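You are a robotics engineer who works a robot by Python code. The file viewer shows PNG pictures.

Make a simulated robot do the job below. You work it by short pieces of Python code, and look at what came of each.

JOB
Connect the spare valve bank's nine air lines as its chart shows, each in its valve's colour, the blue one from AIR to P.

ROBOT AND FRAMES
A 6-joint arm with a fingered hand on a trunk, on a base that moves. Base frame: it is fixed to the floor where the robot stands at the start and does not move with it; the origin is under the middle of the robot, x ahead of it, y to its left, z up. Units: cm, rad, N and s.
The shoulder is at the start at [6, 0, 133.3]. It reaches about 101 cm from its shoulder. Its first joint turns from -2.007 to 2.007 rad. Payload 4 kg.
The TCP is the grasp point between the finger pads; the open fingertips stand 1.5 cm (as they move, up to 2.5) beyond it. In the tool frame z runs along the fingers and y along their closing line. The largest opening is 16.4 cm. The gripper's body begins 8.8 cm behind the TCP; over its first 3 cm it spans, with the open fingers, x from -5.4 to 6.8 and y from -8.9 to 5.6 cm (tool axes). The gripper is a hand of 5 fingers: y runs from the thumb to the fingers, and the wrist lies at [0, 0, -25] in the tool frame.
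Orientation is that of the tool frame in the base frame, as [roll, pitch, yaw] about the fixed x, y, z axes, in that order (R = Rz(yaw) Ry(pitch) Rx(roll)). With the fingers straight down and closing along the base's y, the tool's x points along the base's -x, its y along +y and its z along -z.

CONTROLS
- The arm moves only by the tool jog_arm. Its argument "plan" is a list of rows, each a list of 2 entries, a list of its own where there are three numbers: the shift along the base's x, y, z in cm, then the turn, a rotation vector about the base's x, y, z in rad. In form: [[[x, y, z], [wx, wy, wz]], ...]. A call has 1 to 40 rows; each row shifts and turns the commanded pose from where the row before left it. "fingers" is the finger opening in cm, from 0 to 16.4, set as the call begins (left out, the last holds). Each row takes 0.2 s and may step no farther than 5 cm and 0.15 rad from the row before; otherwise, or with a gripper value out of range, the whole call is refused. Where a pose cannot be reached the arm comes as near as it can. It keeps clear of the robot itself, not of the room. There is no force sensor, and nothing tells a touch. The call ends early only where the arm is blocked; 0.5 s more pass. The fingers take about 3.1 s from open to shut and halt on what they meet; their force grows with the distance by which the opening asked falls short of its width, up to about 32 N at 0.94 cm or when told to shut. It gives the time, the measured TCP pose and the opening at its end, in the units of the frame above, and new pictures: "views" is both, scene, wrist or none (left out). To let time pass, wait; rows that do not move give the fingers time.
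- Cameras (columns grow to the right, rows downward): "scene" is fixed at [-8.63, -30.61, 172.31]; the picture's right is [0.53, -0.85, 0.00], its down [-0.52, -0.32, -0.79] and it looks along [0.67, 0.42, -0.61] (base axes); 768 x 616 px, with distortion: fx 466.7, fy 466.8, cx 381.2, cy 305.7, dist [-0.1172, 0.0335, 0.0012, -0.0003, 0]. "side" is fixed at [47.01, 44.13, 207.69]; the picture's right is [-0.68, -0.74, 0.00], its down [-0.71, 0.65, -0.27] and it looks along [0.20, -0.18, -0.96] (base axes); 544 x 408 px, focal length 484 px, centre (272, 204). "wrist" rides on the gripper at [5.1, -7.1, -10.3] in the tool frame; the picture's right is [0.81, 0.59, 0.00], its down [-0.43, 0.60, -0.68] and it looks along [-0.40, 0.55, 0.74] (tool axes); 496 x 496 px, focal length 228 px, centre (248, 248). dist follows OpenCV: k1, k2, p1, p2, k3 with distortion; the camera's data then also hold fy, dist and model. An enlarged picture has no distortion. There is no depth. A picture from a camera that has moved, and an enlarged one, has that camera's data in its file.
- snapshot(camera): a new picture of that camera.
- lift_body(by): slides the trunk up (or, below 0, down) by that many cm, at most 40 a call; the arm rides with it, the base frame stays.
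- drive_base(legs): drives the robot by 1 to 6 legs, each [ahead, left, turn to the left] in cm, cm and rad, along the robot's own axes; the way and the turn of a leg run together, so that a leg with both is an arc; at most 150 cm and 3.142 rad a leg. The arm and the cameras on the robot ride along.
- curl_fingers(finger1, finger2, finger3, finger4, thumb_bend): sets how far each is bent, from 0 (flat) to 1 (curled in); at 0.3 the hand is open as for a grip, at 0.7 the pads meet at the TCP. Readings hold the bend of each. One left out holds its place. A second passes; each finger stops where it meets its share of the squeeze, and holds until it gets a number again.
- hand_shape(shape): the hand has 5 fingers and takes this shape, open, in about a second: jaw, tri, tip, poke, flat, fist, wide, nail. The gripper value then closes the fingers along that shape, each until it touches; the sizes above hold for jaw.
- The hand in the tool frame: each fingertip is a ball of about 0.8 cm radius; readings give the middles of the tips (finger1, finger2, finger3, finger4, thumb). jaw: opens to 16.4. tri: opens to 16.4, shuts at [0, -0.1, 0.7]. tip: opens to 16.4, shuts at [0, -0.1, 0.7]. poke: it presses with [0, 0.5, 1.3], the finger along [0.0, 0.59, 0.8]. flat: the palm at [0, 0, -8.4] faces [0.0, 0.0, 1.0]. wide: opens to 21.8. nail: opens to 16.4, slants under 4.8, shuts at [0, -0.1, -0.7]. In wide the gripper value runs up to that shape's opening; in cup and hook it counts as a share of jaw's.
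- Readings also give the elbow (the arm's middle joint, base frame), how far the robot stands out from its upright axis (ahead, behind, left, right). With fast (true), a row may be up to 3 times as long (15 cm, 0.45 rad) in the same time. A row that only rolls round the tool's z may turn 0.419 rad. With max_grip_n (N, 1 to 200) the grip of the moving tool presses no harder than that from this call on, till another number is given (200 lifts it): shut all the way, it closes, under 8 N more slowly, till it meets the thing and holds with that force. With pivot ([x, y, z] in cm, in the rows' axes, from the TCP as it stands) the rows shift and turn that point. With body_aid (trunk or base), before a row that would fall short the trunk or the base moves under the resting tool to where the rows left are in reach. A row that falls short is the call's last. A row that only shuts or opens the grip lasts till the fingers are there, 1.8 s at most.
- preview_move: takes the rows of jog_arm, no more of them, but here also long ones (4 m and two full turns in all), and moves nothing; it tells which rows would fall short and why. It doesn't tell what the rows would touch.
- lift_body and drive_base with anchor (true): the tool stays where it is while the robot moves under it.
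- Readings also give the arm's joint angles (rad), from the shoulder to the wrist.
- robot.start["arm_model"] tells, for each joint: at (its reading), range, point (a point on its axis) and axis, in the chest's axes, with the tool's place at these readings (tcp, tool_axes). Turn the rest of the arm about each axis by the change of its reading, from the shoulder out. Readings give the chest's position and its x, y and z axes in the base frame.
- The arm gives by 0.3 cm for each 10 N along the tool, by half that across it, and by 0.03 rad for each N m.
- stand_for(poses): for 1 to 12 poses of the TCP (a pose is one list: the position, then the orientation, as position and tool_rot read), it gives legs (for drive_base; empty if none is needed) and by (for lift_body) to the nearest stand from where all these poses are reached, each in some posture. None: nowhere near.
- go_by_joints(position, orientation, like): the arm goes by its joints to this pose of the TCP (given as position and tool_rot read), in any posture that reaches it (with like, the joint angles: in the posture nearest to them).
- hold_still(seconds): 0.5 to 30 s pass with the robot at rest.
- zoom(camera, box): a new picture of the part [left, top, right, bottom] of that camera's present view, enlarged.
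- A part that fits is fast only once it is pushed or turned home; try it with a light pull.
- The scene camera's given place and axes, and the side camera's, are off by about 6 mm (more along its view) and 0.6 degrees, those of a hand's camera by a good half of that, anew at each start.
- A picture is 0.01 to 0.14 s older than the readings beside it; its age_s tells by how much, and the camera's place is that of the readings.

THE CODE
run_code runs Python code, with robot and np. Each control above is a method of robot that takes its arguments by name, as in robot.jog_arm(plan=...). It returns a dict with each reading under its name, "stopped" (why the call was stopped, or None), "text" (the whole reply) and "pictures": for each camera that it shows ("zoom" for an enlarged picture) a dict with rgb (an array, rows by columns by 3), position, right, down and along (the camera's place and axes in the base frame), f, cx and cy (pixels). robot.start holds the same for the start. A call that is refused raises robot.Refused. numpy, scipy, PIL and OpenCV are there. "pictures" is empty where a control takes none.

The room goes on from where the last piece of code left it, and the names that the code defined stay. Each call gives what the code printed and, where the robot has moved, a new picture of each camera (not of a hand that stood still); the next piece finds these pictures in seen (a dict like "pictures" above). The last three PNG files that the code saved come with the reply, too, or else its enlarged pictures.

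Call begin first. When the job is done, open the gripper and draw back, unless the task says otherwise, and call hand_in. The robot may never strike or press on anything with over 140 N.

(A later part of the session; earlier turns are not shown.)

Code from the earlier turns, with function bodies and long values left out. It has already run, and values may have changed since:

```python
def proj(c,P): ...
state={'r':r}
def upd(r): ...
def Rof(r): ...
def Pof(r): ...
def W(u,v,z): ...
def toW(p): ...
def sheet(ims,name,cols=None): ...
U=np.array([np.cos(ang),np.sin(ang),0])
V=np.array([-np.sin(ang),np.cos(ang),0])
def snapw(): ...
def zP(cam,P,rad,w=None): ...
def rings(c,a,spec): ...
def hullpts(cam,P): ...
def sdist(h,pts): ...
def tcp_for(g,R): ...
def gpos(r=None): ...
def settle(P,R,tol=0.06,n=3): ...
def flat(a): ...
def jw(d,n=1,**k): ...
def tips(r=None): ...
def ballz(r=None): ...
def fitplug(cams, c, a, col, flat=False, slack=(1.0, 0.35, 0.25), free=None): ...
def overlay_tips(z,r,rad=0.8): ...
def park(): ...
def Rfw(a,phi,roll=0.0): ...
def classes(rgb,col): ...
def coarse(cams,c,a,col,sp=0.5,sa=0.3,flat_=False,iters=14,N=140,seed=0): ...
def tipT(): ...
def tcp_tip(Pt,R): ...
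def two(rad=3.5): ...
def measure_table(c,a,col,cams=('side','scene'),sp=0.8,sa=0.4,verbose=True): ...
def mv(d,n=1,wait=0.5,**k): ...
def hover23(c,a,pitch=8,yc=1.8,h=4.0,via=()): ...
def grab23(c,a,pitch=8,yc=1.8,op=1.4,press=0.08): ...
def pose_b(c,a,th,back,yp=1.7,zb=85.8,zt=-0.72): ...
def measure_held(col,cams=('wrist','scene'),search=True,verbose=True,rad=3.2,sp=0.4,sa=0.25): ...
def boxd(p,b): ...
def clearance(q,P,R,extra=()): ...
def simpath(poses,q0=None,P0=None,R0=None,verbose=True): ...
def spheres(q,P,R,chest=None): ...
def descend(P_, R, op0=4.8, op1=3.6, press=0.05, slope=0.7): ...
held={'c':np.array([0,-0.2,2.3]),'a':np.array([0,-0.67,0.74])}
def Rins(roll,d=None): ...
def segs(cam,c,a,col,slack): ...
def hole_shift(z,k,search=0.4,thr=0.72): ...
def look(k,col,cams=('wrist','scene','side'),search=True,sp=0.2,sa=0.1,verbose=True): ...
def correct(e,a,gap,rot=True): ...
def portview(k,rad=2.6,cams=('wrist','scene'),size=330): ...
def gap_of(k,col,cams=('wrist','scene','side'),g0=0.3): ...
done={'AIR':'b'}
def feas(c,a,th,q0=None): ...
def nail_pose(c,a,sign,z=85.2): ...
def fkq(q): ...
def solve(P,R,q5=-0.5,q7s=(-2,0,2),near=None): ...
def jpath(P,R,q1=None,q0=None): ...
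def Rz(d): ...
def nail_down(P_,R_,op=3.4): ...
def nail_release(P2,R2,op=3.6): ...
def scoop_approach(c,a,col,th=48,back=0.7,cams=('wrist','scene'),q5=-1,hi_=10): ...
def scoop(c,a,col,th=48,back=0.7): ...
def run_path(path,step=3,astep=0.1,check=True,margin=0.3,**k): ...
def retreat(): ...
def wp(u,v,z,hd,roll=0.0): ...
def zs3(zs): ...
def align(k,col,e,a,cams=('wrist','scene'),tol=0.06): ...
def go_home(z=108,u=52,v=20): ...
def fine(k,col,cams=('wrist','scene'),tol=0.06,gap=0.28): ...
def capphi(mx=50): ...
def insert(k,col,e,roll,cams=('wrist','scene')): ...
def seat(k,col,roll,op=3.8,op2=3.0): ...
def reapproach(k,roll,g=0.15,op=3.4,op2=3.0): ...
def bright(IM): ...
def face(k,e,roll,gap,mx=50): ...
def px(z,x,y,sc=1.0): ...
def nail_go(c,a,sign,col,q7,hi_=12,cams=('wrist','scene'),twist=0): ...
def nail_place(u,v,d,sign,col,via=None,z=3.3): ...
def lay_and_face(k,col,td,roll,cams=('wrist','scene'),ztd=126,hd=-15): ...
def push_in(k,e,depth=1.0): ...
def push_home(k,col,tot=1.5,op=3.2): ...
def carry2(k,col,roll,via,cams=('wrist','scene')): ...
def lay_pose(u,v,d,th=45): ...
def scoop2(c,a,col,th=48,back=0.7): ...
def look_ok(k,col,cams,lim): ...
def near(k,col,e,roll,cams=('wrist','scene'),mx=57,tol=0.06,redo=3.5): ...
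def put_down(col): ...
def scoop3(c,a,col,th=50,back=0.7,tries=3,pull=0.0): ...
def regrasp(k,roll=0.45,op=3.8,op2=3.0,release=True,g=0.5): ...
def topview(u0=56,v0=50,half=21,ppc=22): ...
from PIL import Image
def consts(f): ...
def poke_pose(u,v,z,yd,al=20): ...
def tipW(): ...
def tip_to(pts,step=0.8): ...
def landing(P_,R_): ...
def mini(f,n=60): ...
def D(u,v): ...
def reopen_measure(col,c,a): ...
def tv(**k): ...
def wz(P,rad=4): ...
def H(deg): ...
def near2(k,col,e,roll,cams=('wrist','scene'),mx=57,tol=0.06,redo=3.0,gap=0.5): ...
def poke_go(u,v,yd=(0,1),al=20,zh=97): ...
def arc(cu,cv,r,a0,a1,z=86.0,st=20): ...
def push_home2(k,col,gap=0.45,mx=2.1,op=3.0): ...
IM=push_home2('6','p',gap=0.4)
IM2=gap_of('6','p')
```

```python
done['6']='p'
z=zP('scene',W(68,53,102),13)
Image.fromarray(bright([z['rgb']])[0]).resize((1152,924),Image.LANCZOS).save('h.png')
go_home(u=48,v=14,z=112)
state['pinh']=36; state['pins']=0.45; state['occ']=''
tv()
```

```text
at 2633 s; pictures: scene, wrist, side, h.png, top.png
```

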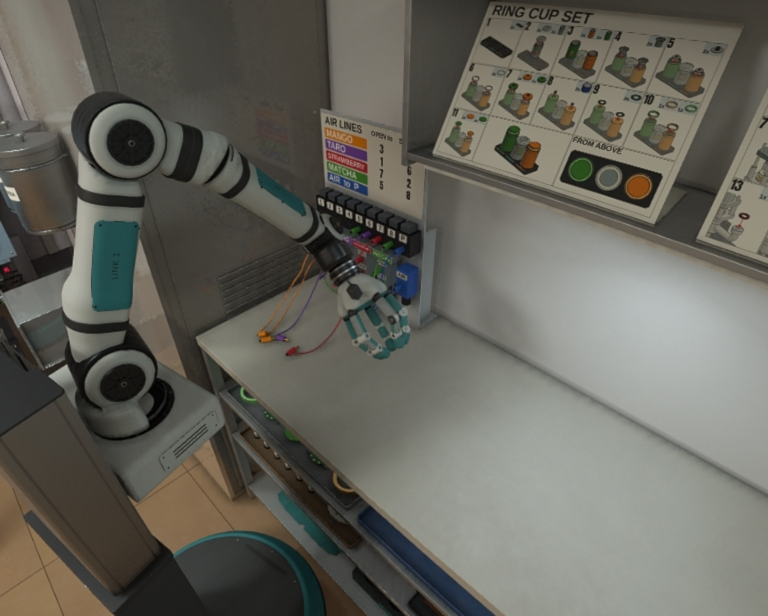

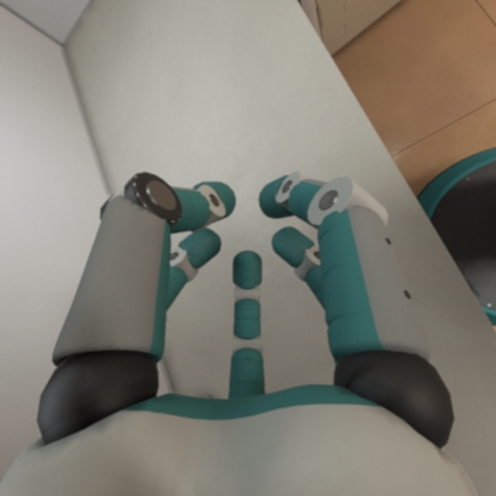

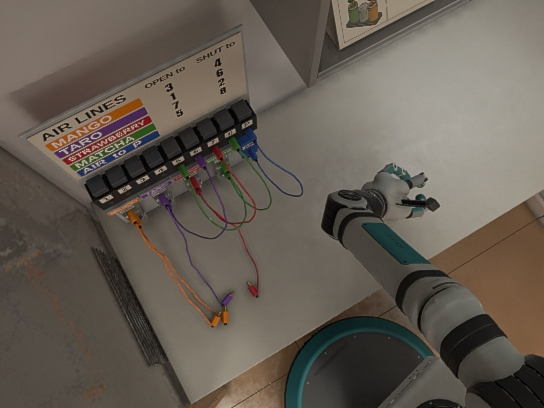

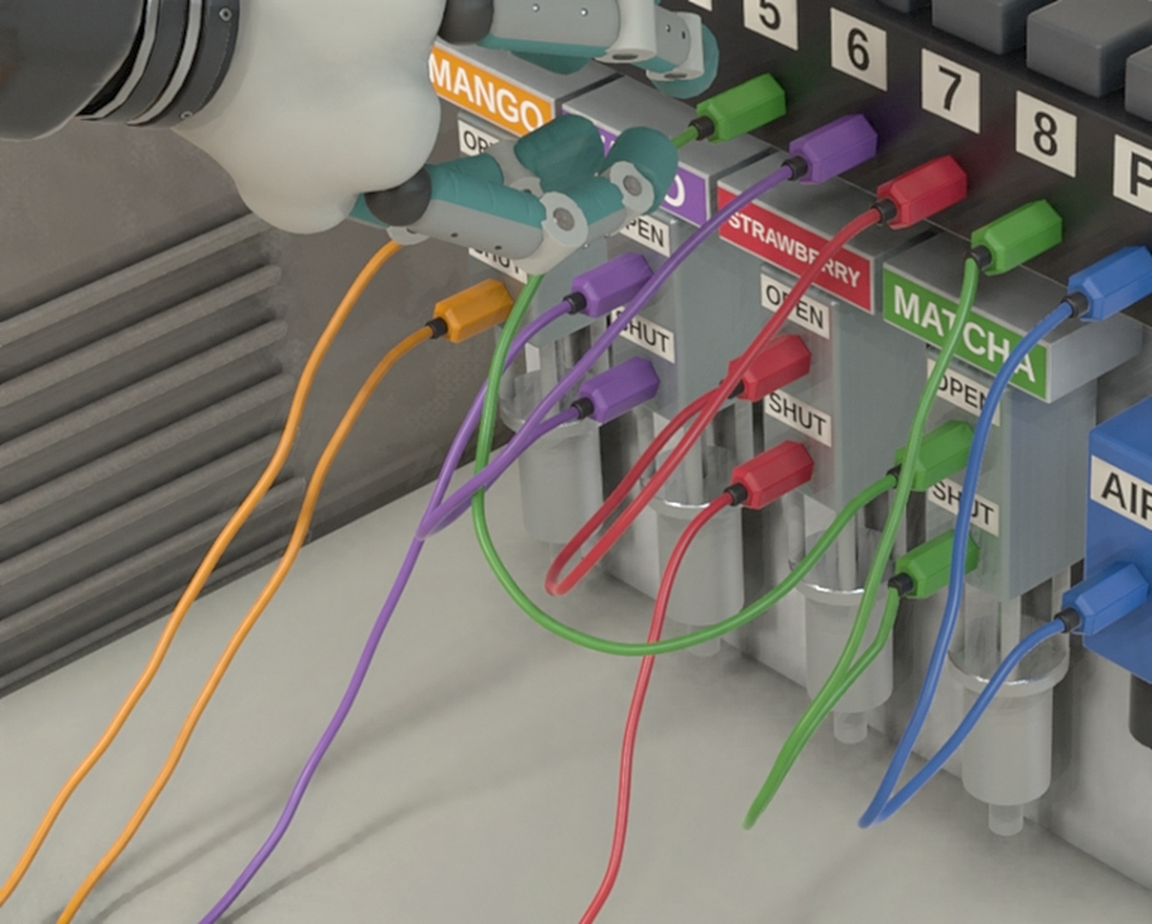

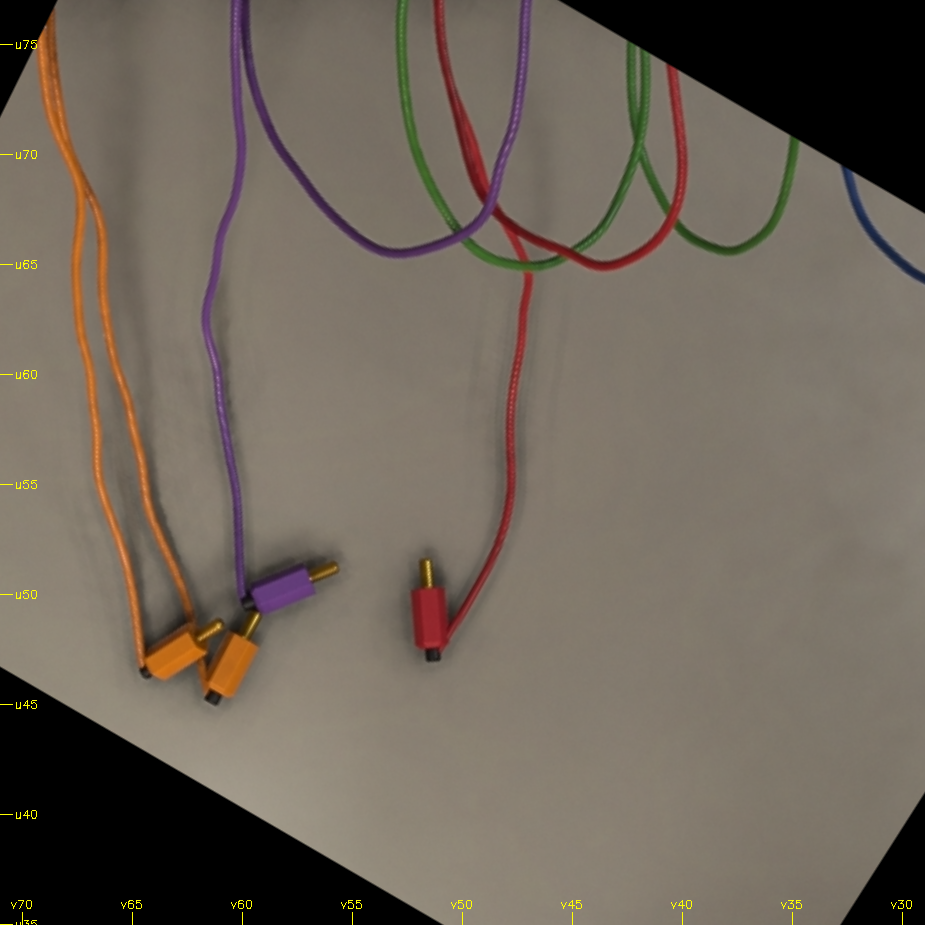

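```python
upd(robot.hand_shape(shape='poke'))
c,a,ims=measure_table(W(48.9,51.5,85.72),H(4),'r',cams=('side','scene'),sp=0.5,sa=0.2)
def hd(a): 
    w=toW(a); return np.degrees(np.arctan2(w[1],w[0]))
def swing(col,c,a,turn,first=False,yd=(0,1),off=1.4):
    cw=toW(c); h=hd(a); s=np.sign(turn)
    av=np.array([np.cos(np.radians(h)),np.sin(np.radians(h))]); lf=np.array([-av[1],av[0]])
    piv=cw[:2]-0.55*av; st=cw[:2]+2.0*av-s*off*lf
    r=np.linalg.norm(st-piv); a0=np.degrees(np.arctan2(*(st-piv)[::-1]))
    print('start',st.round(2),'piv',piv.round(2),'r %.2f'%r)
    if first: poke_go(st[0],st[1],yd)
    else: tip_to([(st[0],st[1],89),(st[0],st[1],86.0)],step=1.5)
    pts=arc(piv[0],piv[1],r-0.15,a0+s*8,a0+turn+s*8,st=15)
    tip_to(pts,step=0.6)
    p=pts[-1]; b=np.array(pts[-2])-np.array(p); b/=np.linalg.norm(b)
    tip_to([(p[0]+0.5*b[0],p[1]+0.5*b[1],86.3),(p[0]+0.6*b[0],p[1]+0.6*b[1],90),(piv[0]+1.5,piv[1]-9,97)],step=2)
    h2=h+turn; c2=W(piv[0]+0.55*np.cos(np.radians(h2)),piv[1]+0.55*np.sin(np.radians(h2)),85.72)
    c,a,ims=measure_table(c2,H(h2),col,cams=('wrist','scene'),sp=0.8,sa=0.4)
    z=zP('scene',c,9); sheet(ims+[z['rgb']],'h.png'); print('heading',hd(a))
    return c,a
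c,a=swing('r',c,a,95,first=True)
```

```text
plug [48.92 51.43 85.7 ] [ 1.    0.09 -0.  ] [(166, 58), (138, 36)] score 11.4
start [51.04 50.21] piv [48.37 51.38] r 2.91
tip [51.05 50.13 86.05]
tip [48.94 54.12 86.11]
tip [49.81 42.25 97.  ]
plug [47.07 52.65 85.67] [ 0.45  0.89 -0.06] [(392, 26), (158, 18)] score 7.6
heading 63.51426298161472
at 2650 s; pictures: scene, wrist, side, h.png
```

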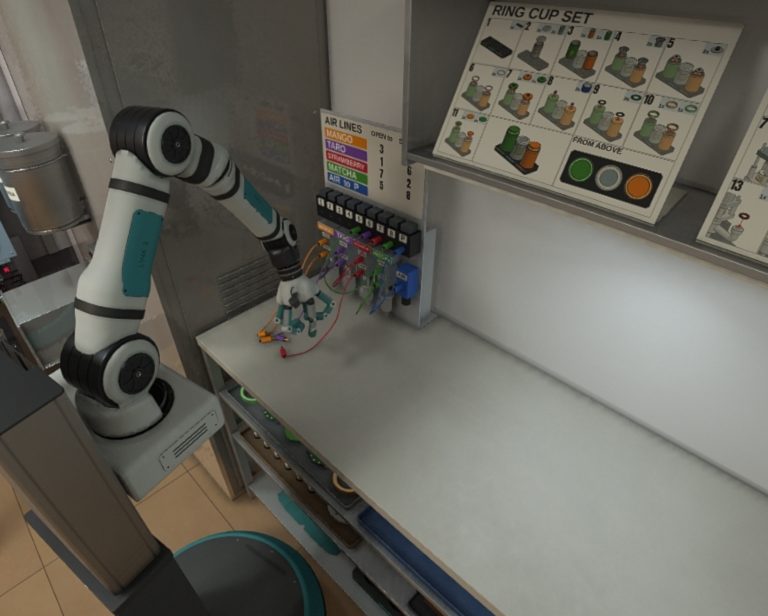

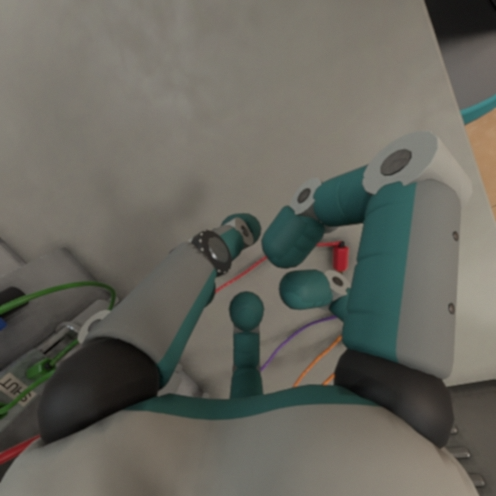

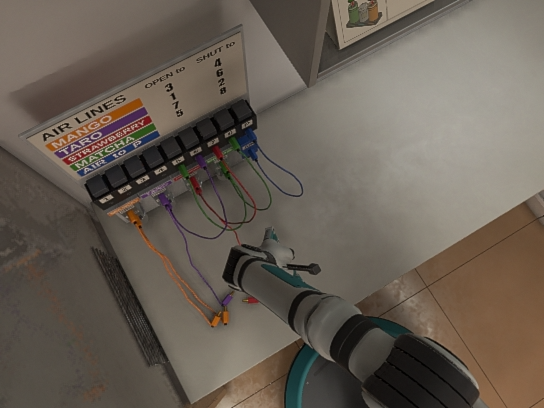

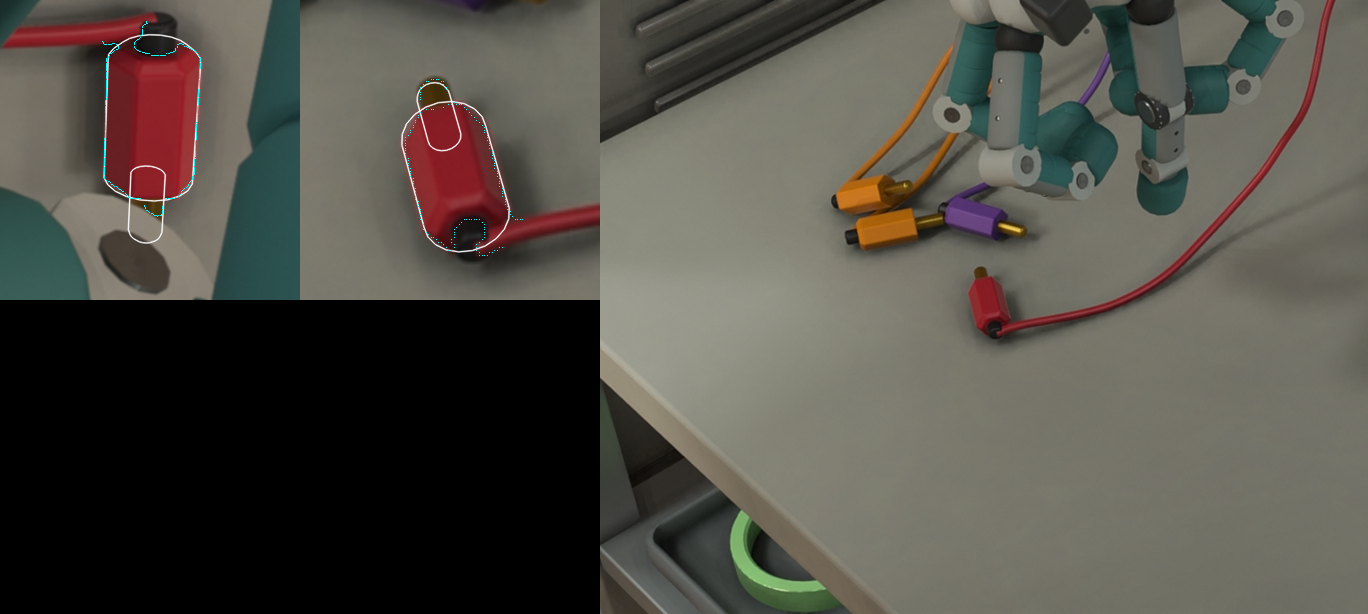

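```python
def swing(col,c,a,turn,first=False,yd=(0,1),off=1.4,pv=1.5):
    cw=toW(c); h=hd(a); s=np.sign(turn)
    av=np.array([np.cos(np.radians(h)),np.sin(np.radians(h))]); lf=np.array([-av[1],av[0]])
    piv=cw[:2]-pv*av; st=cw[:2]+2.0*av-s*off*lf
    r=np.linalg.norm(st-piv); a0=np.degrees(np.arctan2(*(st-piv)[::-1]))
    print('start',st.round(2),'piv',piv.round(2),'r %.2f'%r)
    if first: poke_go(st[0],st[1],yd)
    else: tip_to([(st[0],st[1],89),(st[0],st[1],86.0)],step=1.5)
    pts=arc(piv[0],piv[1],r-0.15,a0+s*8,a0+turn+s*8,st=15)
    tip_to(pts,step=0.6)
    p=pts[-1]; b=np.array(pts[-2])-np.array(p); b/=np.linalg.norm(b)
    tip_to([(p[0]+0.5*b[0],p[1]+0.5*b[1],86.3),(p[0]+0.6*b[0],p[1]+0.6*b[1],90),(piv[0]+1.5,piv[1]-9,97)],step=2)
    h2=h+turn; c2=W(piv[0]+pv*np.cos(np.radians(h2)),piv[1]+pv*np.sin(np.radians(h2)),85.72)
    c,a,ims=measure_table(c2,H(h2),col,cams=('wrist','scene'),sp=0.8,sa=0.4)
    z=zP('scene',c,9); sheet(ims+[z['rgb']],'h.png'); print('heading',hd(a))
    return c,a
c,a=swing('r',c,a,115)
```

```text
start [49.21 53.82] piv [46.4  51.31] r 3.77
tip [49.19 53.88 86.01]
tip [43.1  52.31 85.93]
tip [47.8  42.23 97.11]
plug [43.44 50.14 85.69] [-0.56  0.83 -0.01] [(286, 12), (156, 46)] score 8.5
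heading 124.20339920920945
at 2660 s; pictures: scene, wrist, side, h.png
```

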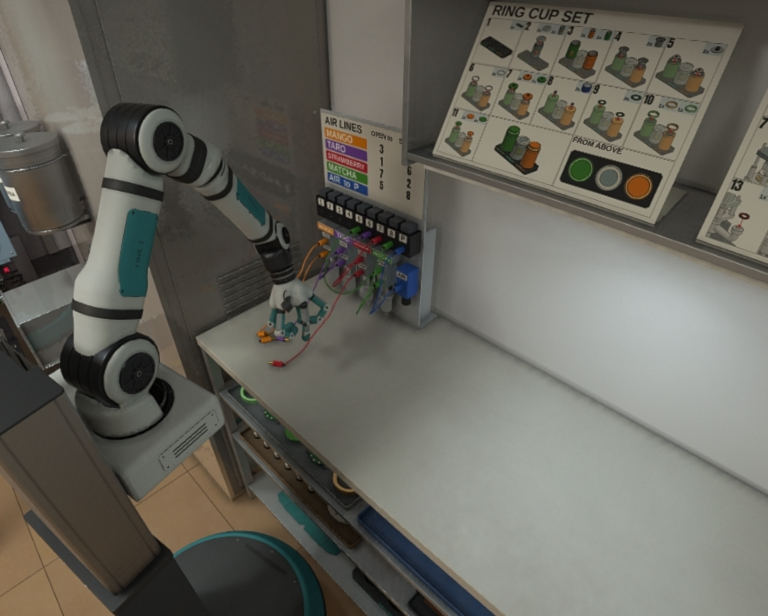

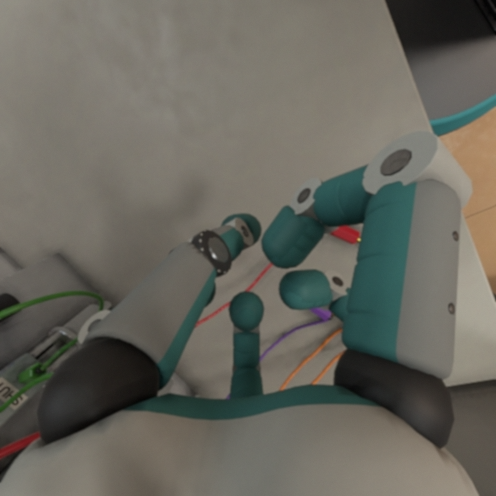

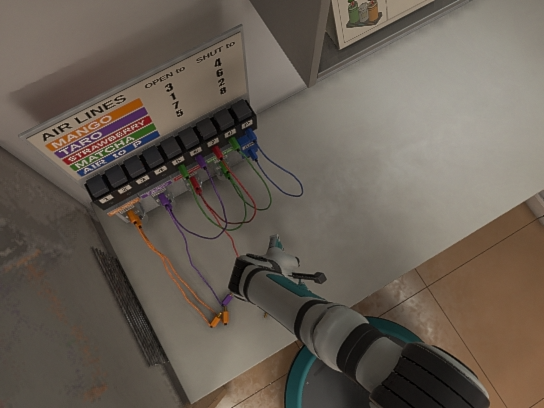

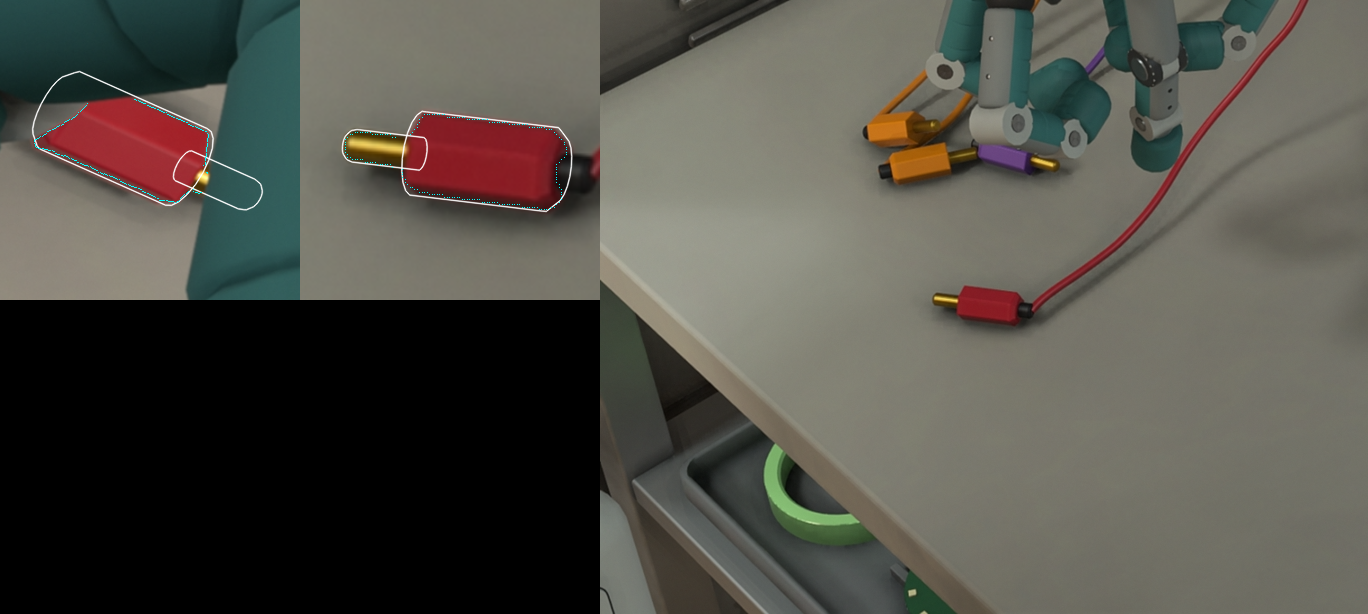

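```python
mini(nail_go,90)
c,a,ims=nail_go(c,a,-1,'r',2.7,hi_=12,twist=10)
P_,R_=nail_pose(c,Rz(9)@a,-1)
print(landing(P_,R_), state['r']['joint angles'])
sheet(ims,'h.png')
```

```text
nail_go nail_pose + NULL c Rz + NULL twist () a @ sign () =P_, R_ solve + NULL P_, hi_ ZZ * + R_ -0.1 q7 ('q5', 'near') () =q1 run_path + NULL jpath + NULL P_, hi_ ZZ * + R_, q1 () 3 0.12 ('step', 'astep') () state 'r' 'shape' 'nail' upd + NULL robot hand_shape + NULL|self 'nail' ('shape',) () () mv + NULL (0, 0, 0) 1 3.4 5 ('fingers', 'max_grip_n') () =r run_path + NULL P_ 5 ZZ * + R_ -2 ('margin',) () =r settle + NULL P_ 5 ZZ * + R_ 1 ('n',) () =r measure_table + NULL c, a col, cams 0.2
plug [43.31 50.   85.71] [-0.56  0.83 -0.  ] [(325, 0), (159, 46)] score 7.9
[array([53.7, 44.2, 86.3]), array([42.9, 47.5, 85.9]), array([40.8, 49.7, 86. ]), array([38.2, 60.6, 86.2]), array([45. , 51.7, 85.9])] [-0.152, 0.508, 0.0, 2.204, 0.009, 0.429, 2.728]
at 2678 s; pictures: scene, wrist, side, h.png
```

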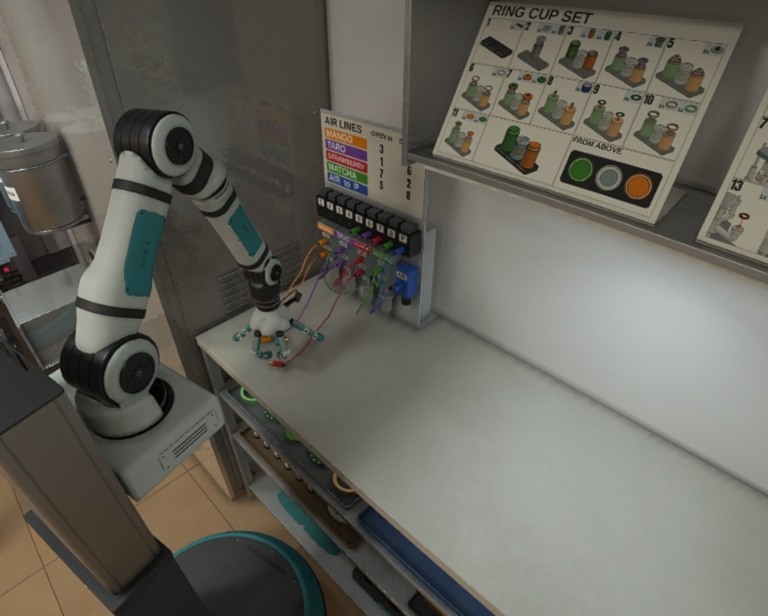

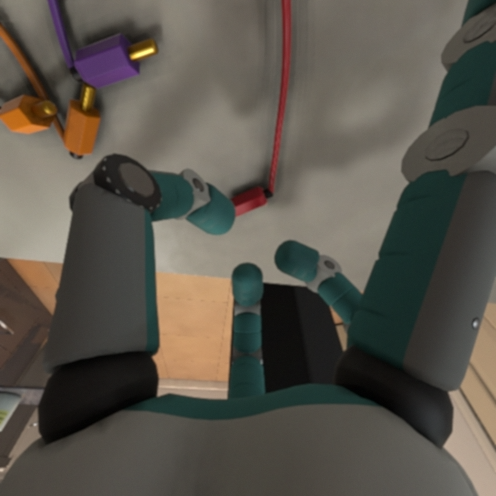

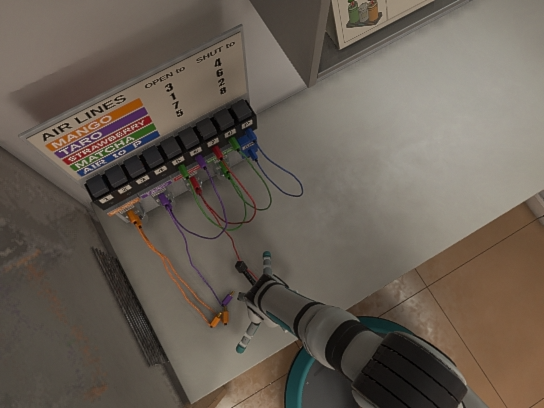

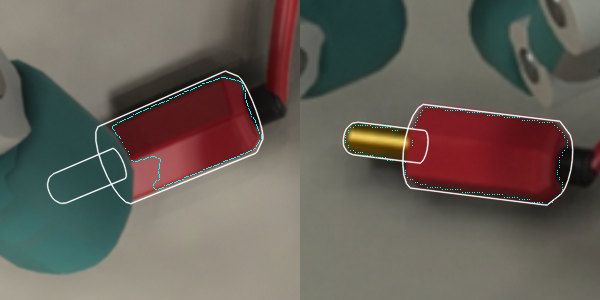

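```python
nail_down(P_,R_,op=3.2)
via=[nail_pose(W(45.5,48,0),H(145),-1,z=92),nail_pose(W(47,43,0),H(195),-1,z=92),nail_pose(W(50.5,37,0),H(250),-1,z=91)]
c,a,ims=nail_place(52,35,H(259),-1,'r',via=via)
c,a,ims=scoop_approach(c,a,'r',th=50,hi_=8,q5=-1)
print(toW(c),toW(a),state['r']['joint angles'])
z=zP('scene',c+5*V,12)
sheet(ims+[z['rgb']],'h.png')
```

```text
down [ 0.03  0.08 -0.06] [1.22 0.98 0.8  1.14 0.97]
w 1.36 [0.13, 0.73, 0.73, 0.14, 0.61]
w 1.32
w 1.32
plug [51.91 35.05 85.72] [-0.2  -0.98 -0.01] [(151, 39)] score 4.4
plug [52.   35.08 85.7 ] [-0.21 -0.98 -0.  ] [(252, 110), (152, 42)] score 8.1
[52.   35.08 85.7 ] [-0.21 -0.98 -0.  ] [-0.141, 0.881, 0.0, 1.719, -0.768, 1.223, -0.482]
at 2711 s; pictures: scene, wrist, side, h.png
```

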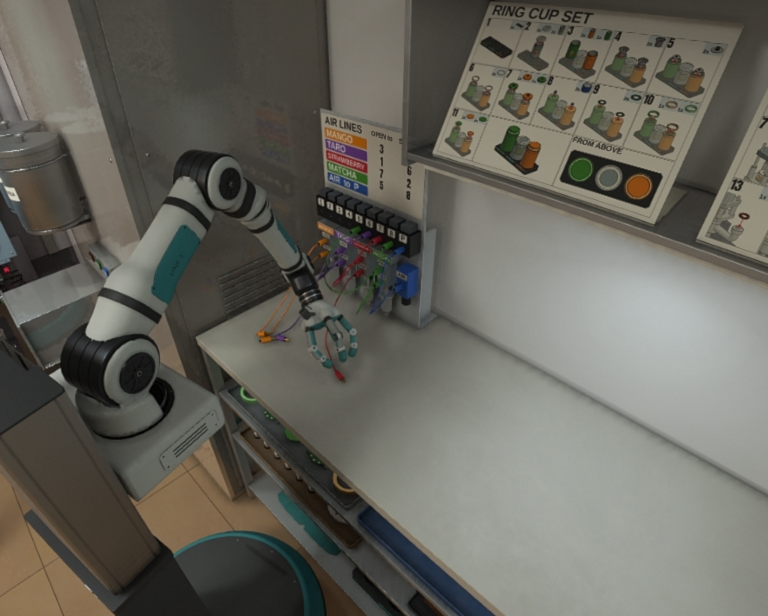

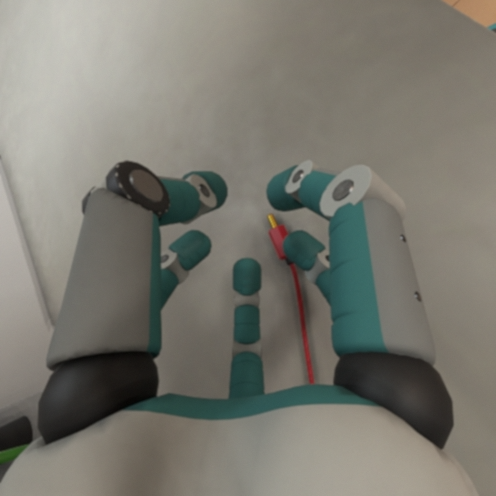

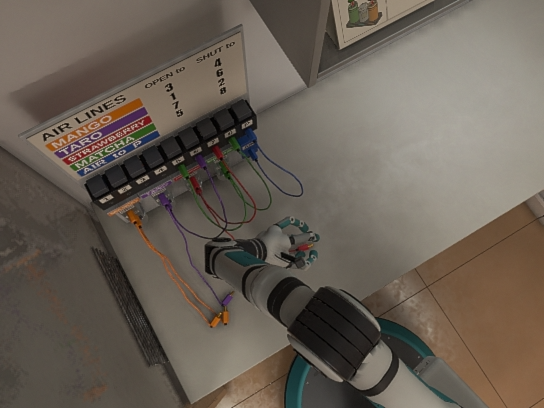

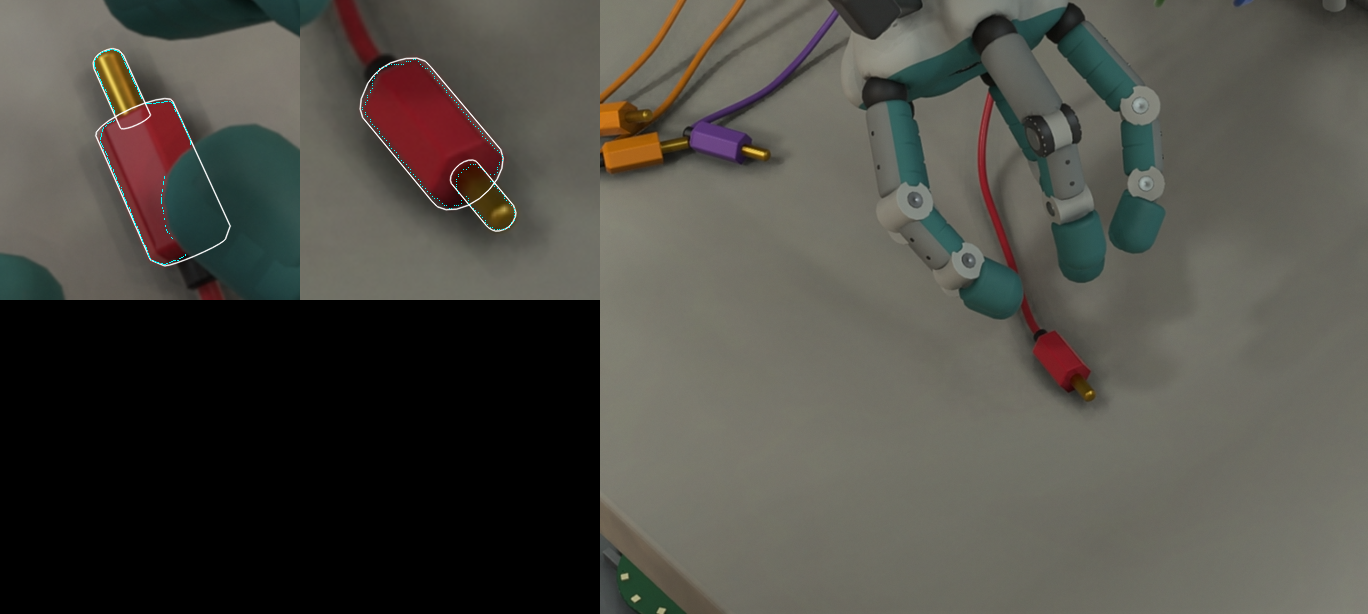

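```python
out=scoop3(c,a,'r',50,back=0.65,pull=0)
z=zP('scene',Pof(state['r']),6)
sheet(list(out[2])+[z['rgb']],'h.png')
```

```text
down [-0.13  0.16  0.32] [3.15 1.1  1.04 3.12 4.54]
w 2.03 0.03 [0.66, 0.65, 0.65, 0.66, 0.7]
w 0.03 [0.66, 0.65, 0.65, 0.66, 0.7] [[0.99, -0.43, 1.11], [1.01, 0.68, 1.19], [-0.91, 0.69, 1.25], [-0.98, -0.44, 1.12], [-0.03, -0.68, 0.93]]
held c [-0.01  0.58  2.55] phi 40.3 yaw -0.8 [(0, 69), (130, 38)] score 3.8 | tip W [51.15 31.05 88.18] [-0.19 -0.98  0.01]
at 2725 s; pictures: scene, wrist, side, h.png
```

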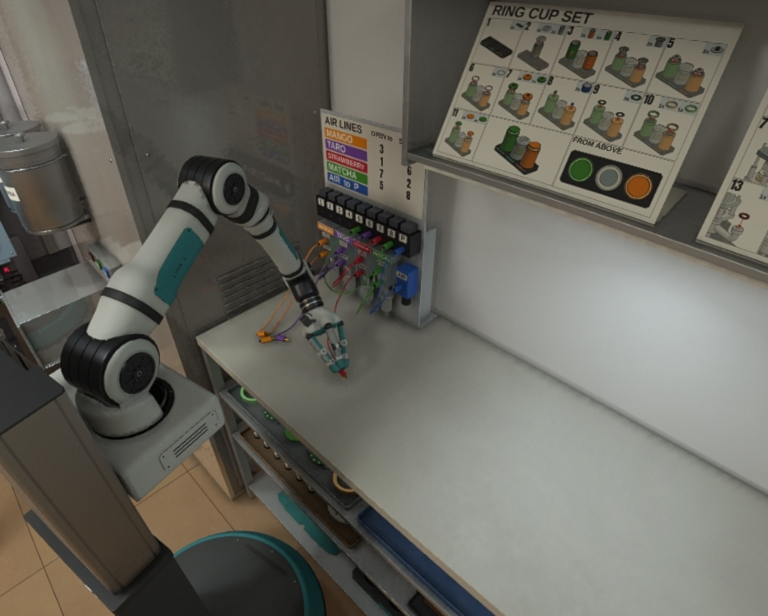

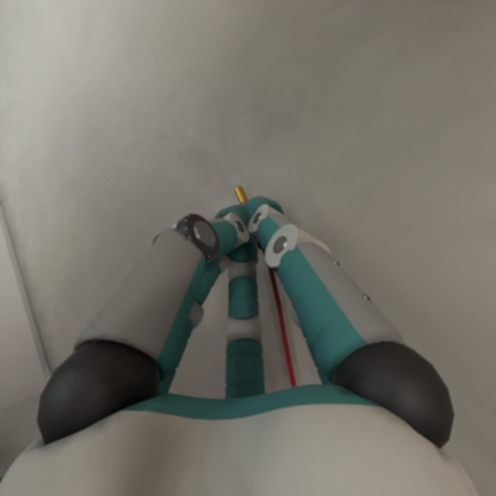

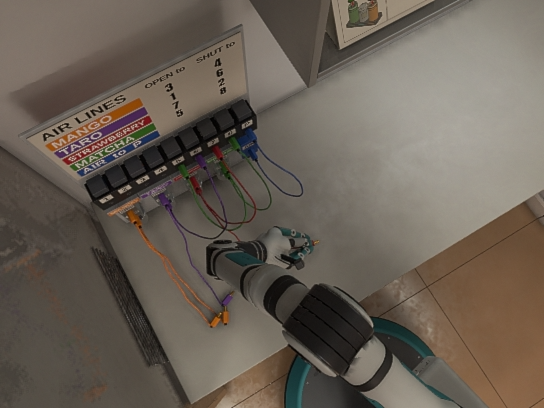

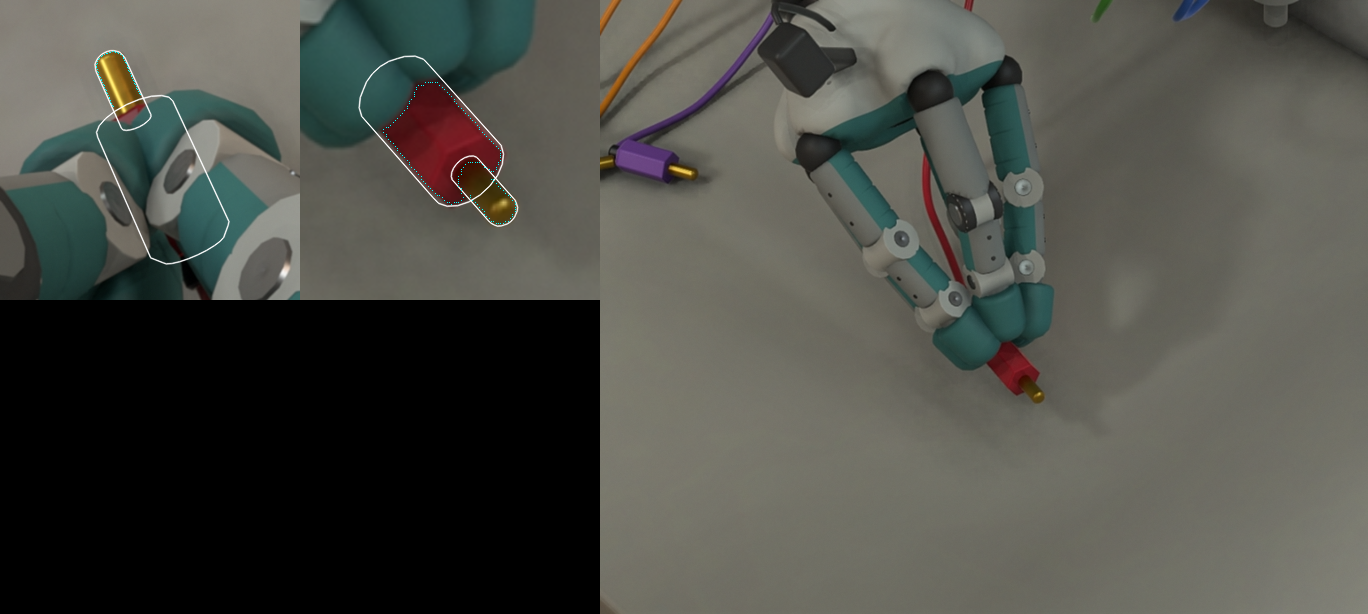

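```python
state['occ']='gp'
e,a,ims,zs=carry2('2','r',0.25,[wp(53,36,97,-95),wp(54,46,101,-58,0.15),wp(57,56,107.5,-25,0.22),wp(63,63,114,-7,0.25)])
print(e,toW(a),held)
sheet(bright(ims),'h.png')
```

```text
q [-0.24  0.76  0.    1.7  -0.74  1.31 -0.58] worst 0.00 maxstep 0.03 min|q6| 1.22 clear 5.4 tip2-table
  q [-0.48  0.59  0.    1.9  -0.93  1.18 -0.88] worst 0.00 maxstep 0.04 min|q6| 1.18 clear 5.4 tip2-table
  q [-0.61  0.4   0.    2.01 -1.14  1.02 -1.19] worst 0.00 maxstep 0.04 min|q6| 1.02 clear 3.5 wrist-fridge
  q [-0.58  0.34  0.    1.89 -1.19  0.87 -1.52] worst 0.00 maxstep 0.07 min|q6| 0.87 clear 2.7 wrist-fridge
  q [-0.49  0.41  0.    1.82 -1.25  0.72 -1.61] worst 0.00 maxstep 0.07 min|q6| 0.72 clear 2.7 wrist-fridge
  q [-0.44  0.51  0.    1.68 -1.23  0.69 -1.69] worst 0.00 maxstep 0.07 min|q6| 0.69 clear 2.7 wrist-fridge
tip-hole [-3.15  0.05  0.02] dir deg v -1.2 z 5.3 [(0, 74), (67, 31)] sc 0.0 wr0.09 sc0.02  offs 0.13 | c_t [-0.18  0.41  2.62]
tip-hole [-3.14  0.05  0.02] dir deg v -1.7 z 5.7 [(0, 72), (68, 30)] sc 0.0 wr0.09 sc0.02  offs 0.12 | c_t [-0.2   0.41  2.64]
[-3.14  0.05  0.02] [ 0.99 -0.03  0.1 ] {'c': array([-0.2 ,  0.41,  2.64]), 'a': array([ 0.03, -0.71,  0.7 ])}
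at 2742 s; pictures: scene, wrist, side, h.png
```

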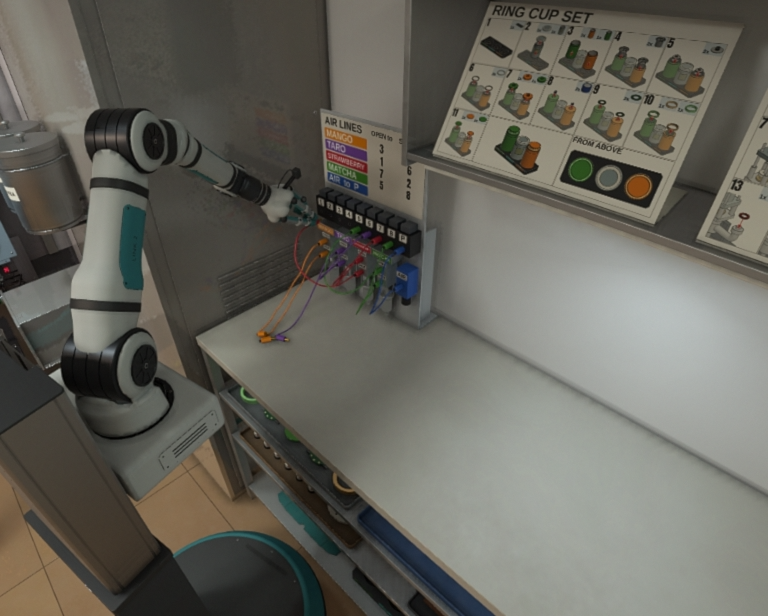

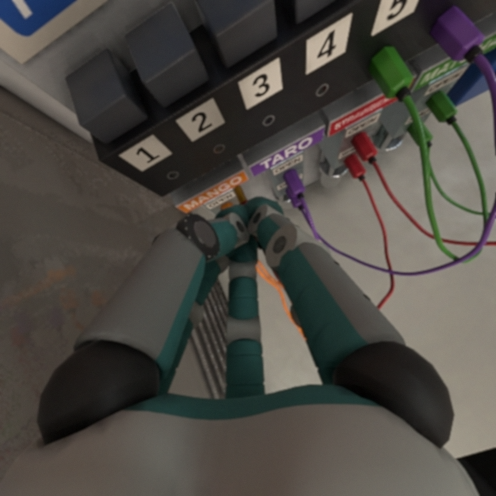

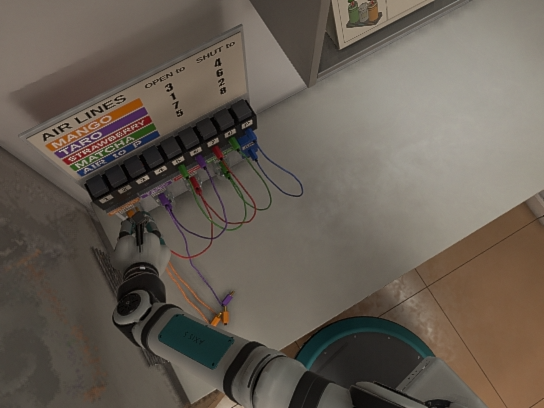

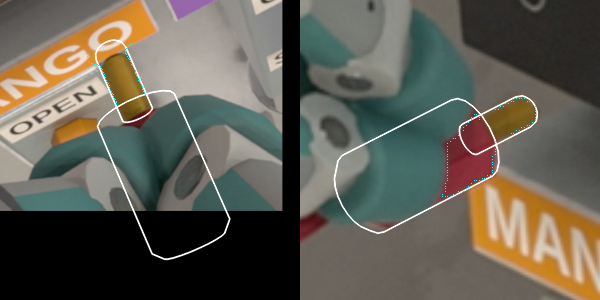

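```python
e,a,IM=near2('2','r',e,0.25)
sheet(bright(IM),'h.png',4)
```

```text
tip-hole [-1.36 -0.1   0.17] dir deg v -5.2 z 2.7 [(0, 92), (58, 46)] sc 0.0 wr0.04 sc0.02  offs 0.03 | c_t [-0.33  0.55  2.46]
tip-hole [-0.95  0.12 -0.03] dir deg v 6.8 z -8.0 [(0, 75), (39, 26)] sc 0.0 wr0.14 sc0.02  offs 0.03 | c_t [-0.02  0.45  2.26]
tip-hole [-0.55  0.06 -0.15] dir deg v 7.0 z -7.9 [(0, 74), (43, 19)] sc 0.0 wr0.06 sc0.02  offs 0.07 | c_t [-0.12  0.48  2.34]
tip-hole [-0.48 -0.03 -0.07] dir deg v 7.0 z -8.0 [(0, 71), (43, 14)] sc 0.0 wr0.13 sc0.02  offs 0.02 | c_t [-0.03  0.4   2.42]
tip-hole [-0.48  0.02  0.02] dir deg v 7.0 z -7.9 [(0, 73), (45, 13)] sc 0.0 wr0.01 sc0.02  offs 0.03 | c_t [0.01 0.39 2.37]
tilt 10.6 phi 40.4 [-0.333, 0.517, 0.0, 1.574, -0.84, 0.571, -2.199]
at 2757 s; pictures: scene, wrist, side, h.png
```

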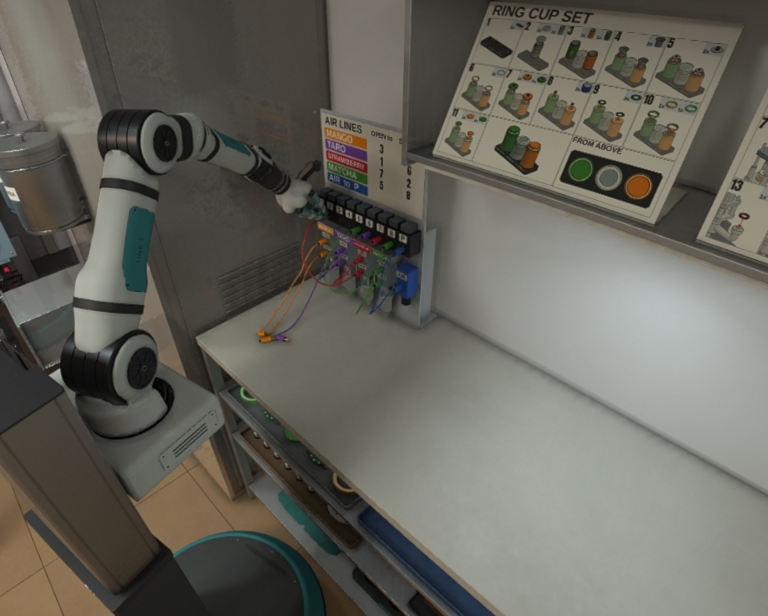

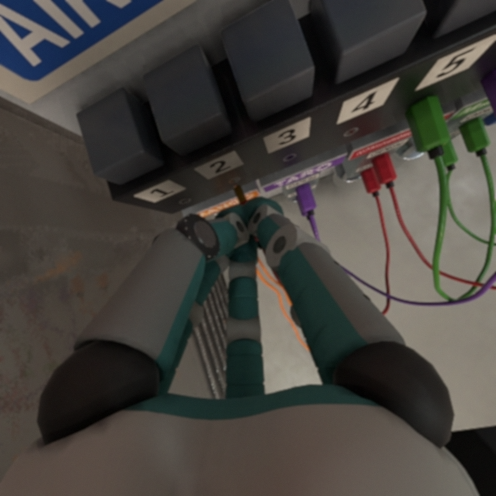

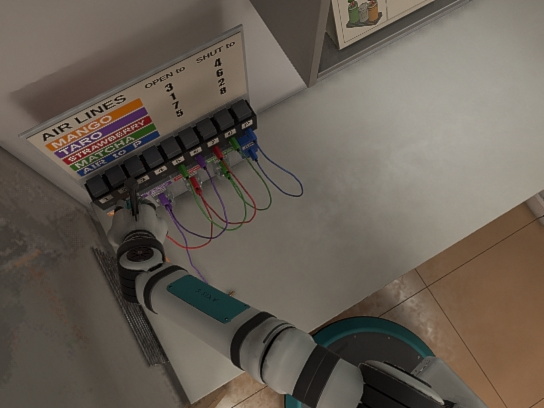

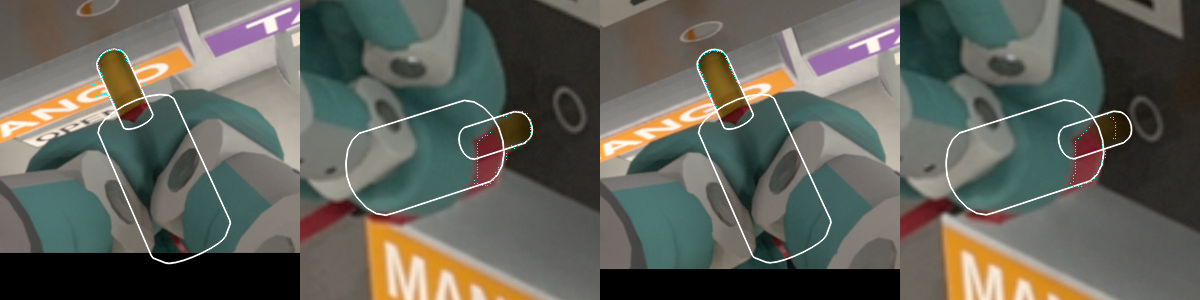

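```python
mv(-0.9*U,2)
def big(k,cams=('wrist','scene','side'),rad=2.4,size=440):
    r=state['r']; cc=Pof(r)+Rof(r)@(held['c']+0.8*held['a']); w=snapw()
    zs=[zP(cam,cc,rad,w) for cam in cams]
    out=[]
    for z in zs:
        h_,w_=z['rgb'].shape[:2]; p=proj(z,cc); s=z['f']*rad/((cc-z['position'])@z['along'])
        im=Image.fromarray(z['rgb']).crop((p[0]-s,p[1]-s,p[0]+s,p[1]+s)).resize((size,size),Image.LANCZOS)
        out.append(np.array(im))
    return out,zs
o,zs=big('2')
sheet(bright(o),'h.png',3)
print(held, toW(Rof(state['r'])@held['a']))
mini(fitplug,600)
```

```text
{'c': array([0.01, 0.39, 2.37]), 'a': array([-0.01, -0.65,  0.76])} [ 0.98  0.12 -0.14]
fitplug np array + NULL|self c float () =c np array + NULL|self a float () np linalg norm + NULL|self a () / =a len + NULL cams () =nc np zeros + NULL|self nc 2 () =offs slack =sl cams cam =cam segs + NULL cam c a col, sl nc 1 0.1 0 + () =cam =S_ perp + NULL a () =e1 =e2 a c e1 e2 <code object un at 0x7fbc10d64d50, file "<string>", line 6> =un S_ cams flat nc un <code object f at 0x564c437e6180, file "<string>", line 8> =f least_squares + NULL f np zeros + NULL|self 5 4 nc * + () 'cauchy' sl 0.5 0.12 0.03 0.1 30 ('loss', 'f_scale', 'x_scale', 'max_nfev') () =so un so x () =c =a so x 5 2 nc * + None reshape + NULL|self -1 2 () =offs =ims zip + NULL cams S_ offs () =cam =pb, pp =ppc =sh projN + NULL cam c 0.7 a * + () =p 55 ppc / =sc_ np array + NULL|self sc_ 0 150 sc_ p 0 * - 0 sc_ 150 sc_ p 1 * - () =M cv2 warpAffine + NULL|self cam 'rgb' M 0 0 0.5 sc_ * 0.5 - 0 0 0.5 sc_ * 0.5 - + (300, 300) cv2 INTER_LINEAR ('flags',) () =im BODY PIN =spec hullpts + NULL cam rings + NULL c a spec () () sh ppc * + sc_ * M None None 2 + 0.5 - =h cv2 polylines + NULL|self im np round + NULL|self h 16 * () astype + NULL|self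 np int32 () True (255, 255, 255) 1 cv2 LINE_AA 4 () np concatenate + NULL|self pb, pp () =q q sc_ * M None None 2 + astype + NULL|self int () =x =y 0 x 300 0 y 300 (0, 255, 255) im y x = ims append + NULL|self im () offs state 'offs' = c a ims S_ s_ =s_ len + NULL s_ 0 0 () len + NULL s_ 0 1 () =s_ =cam =s_
at 2762 s; pictures: scene, wrist, side, h.png
```

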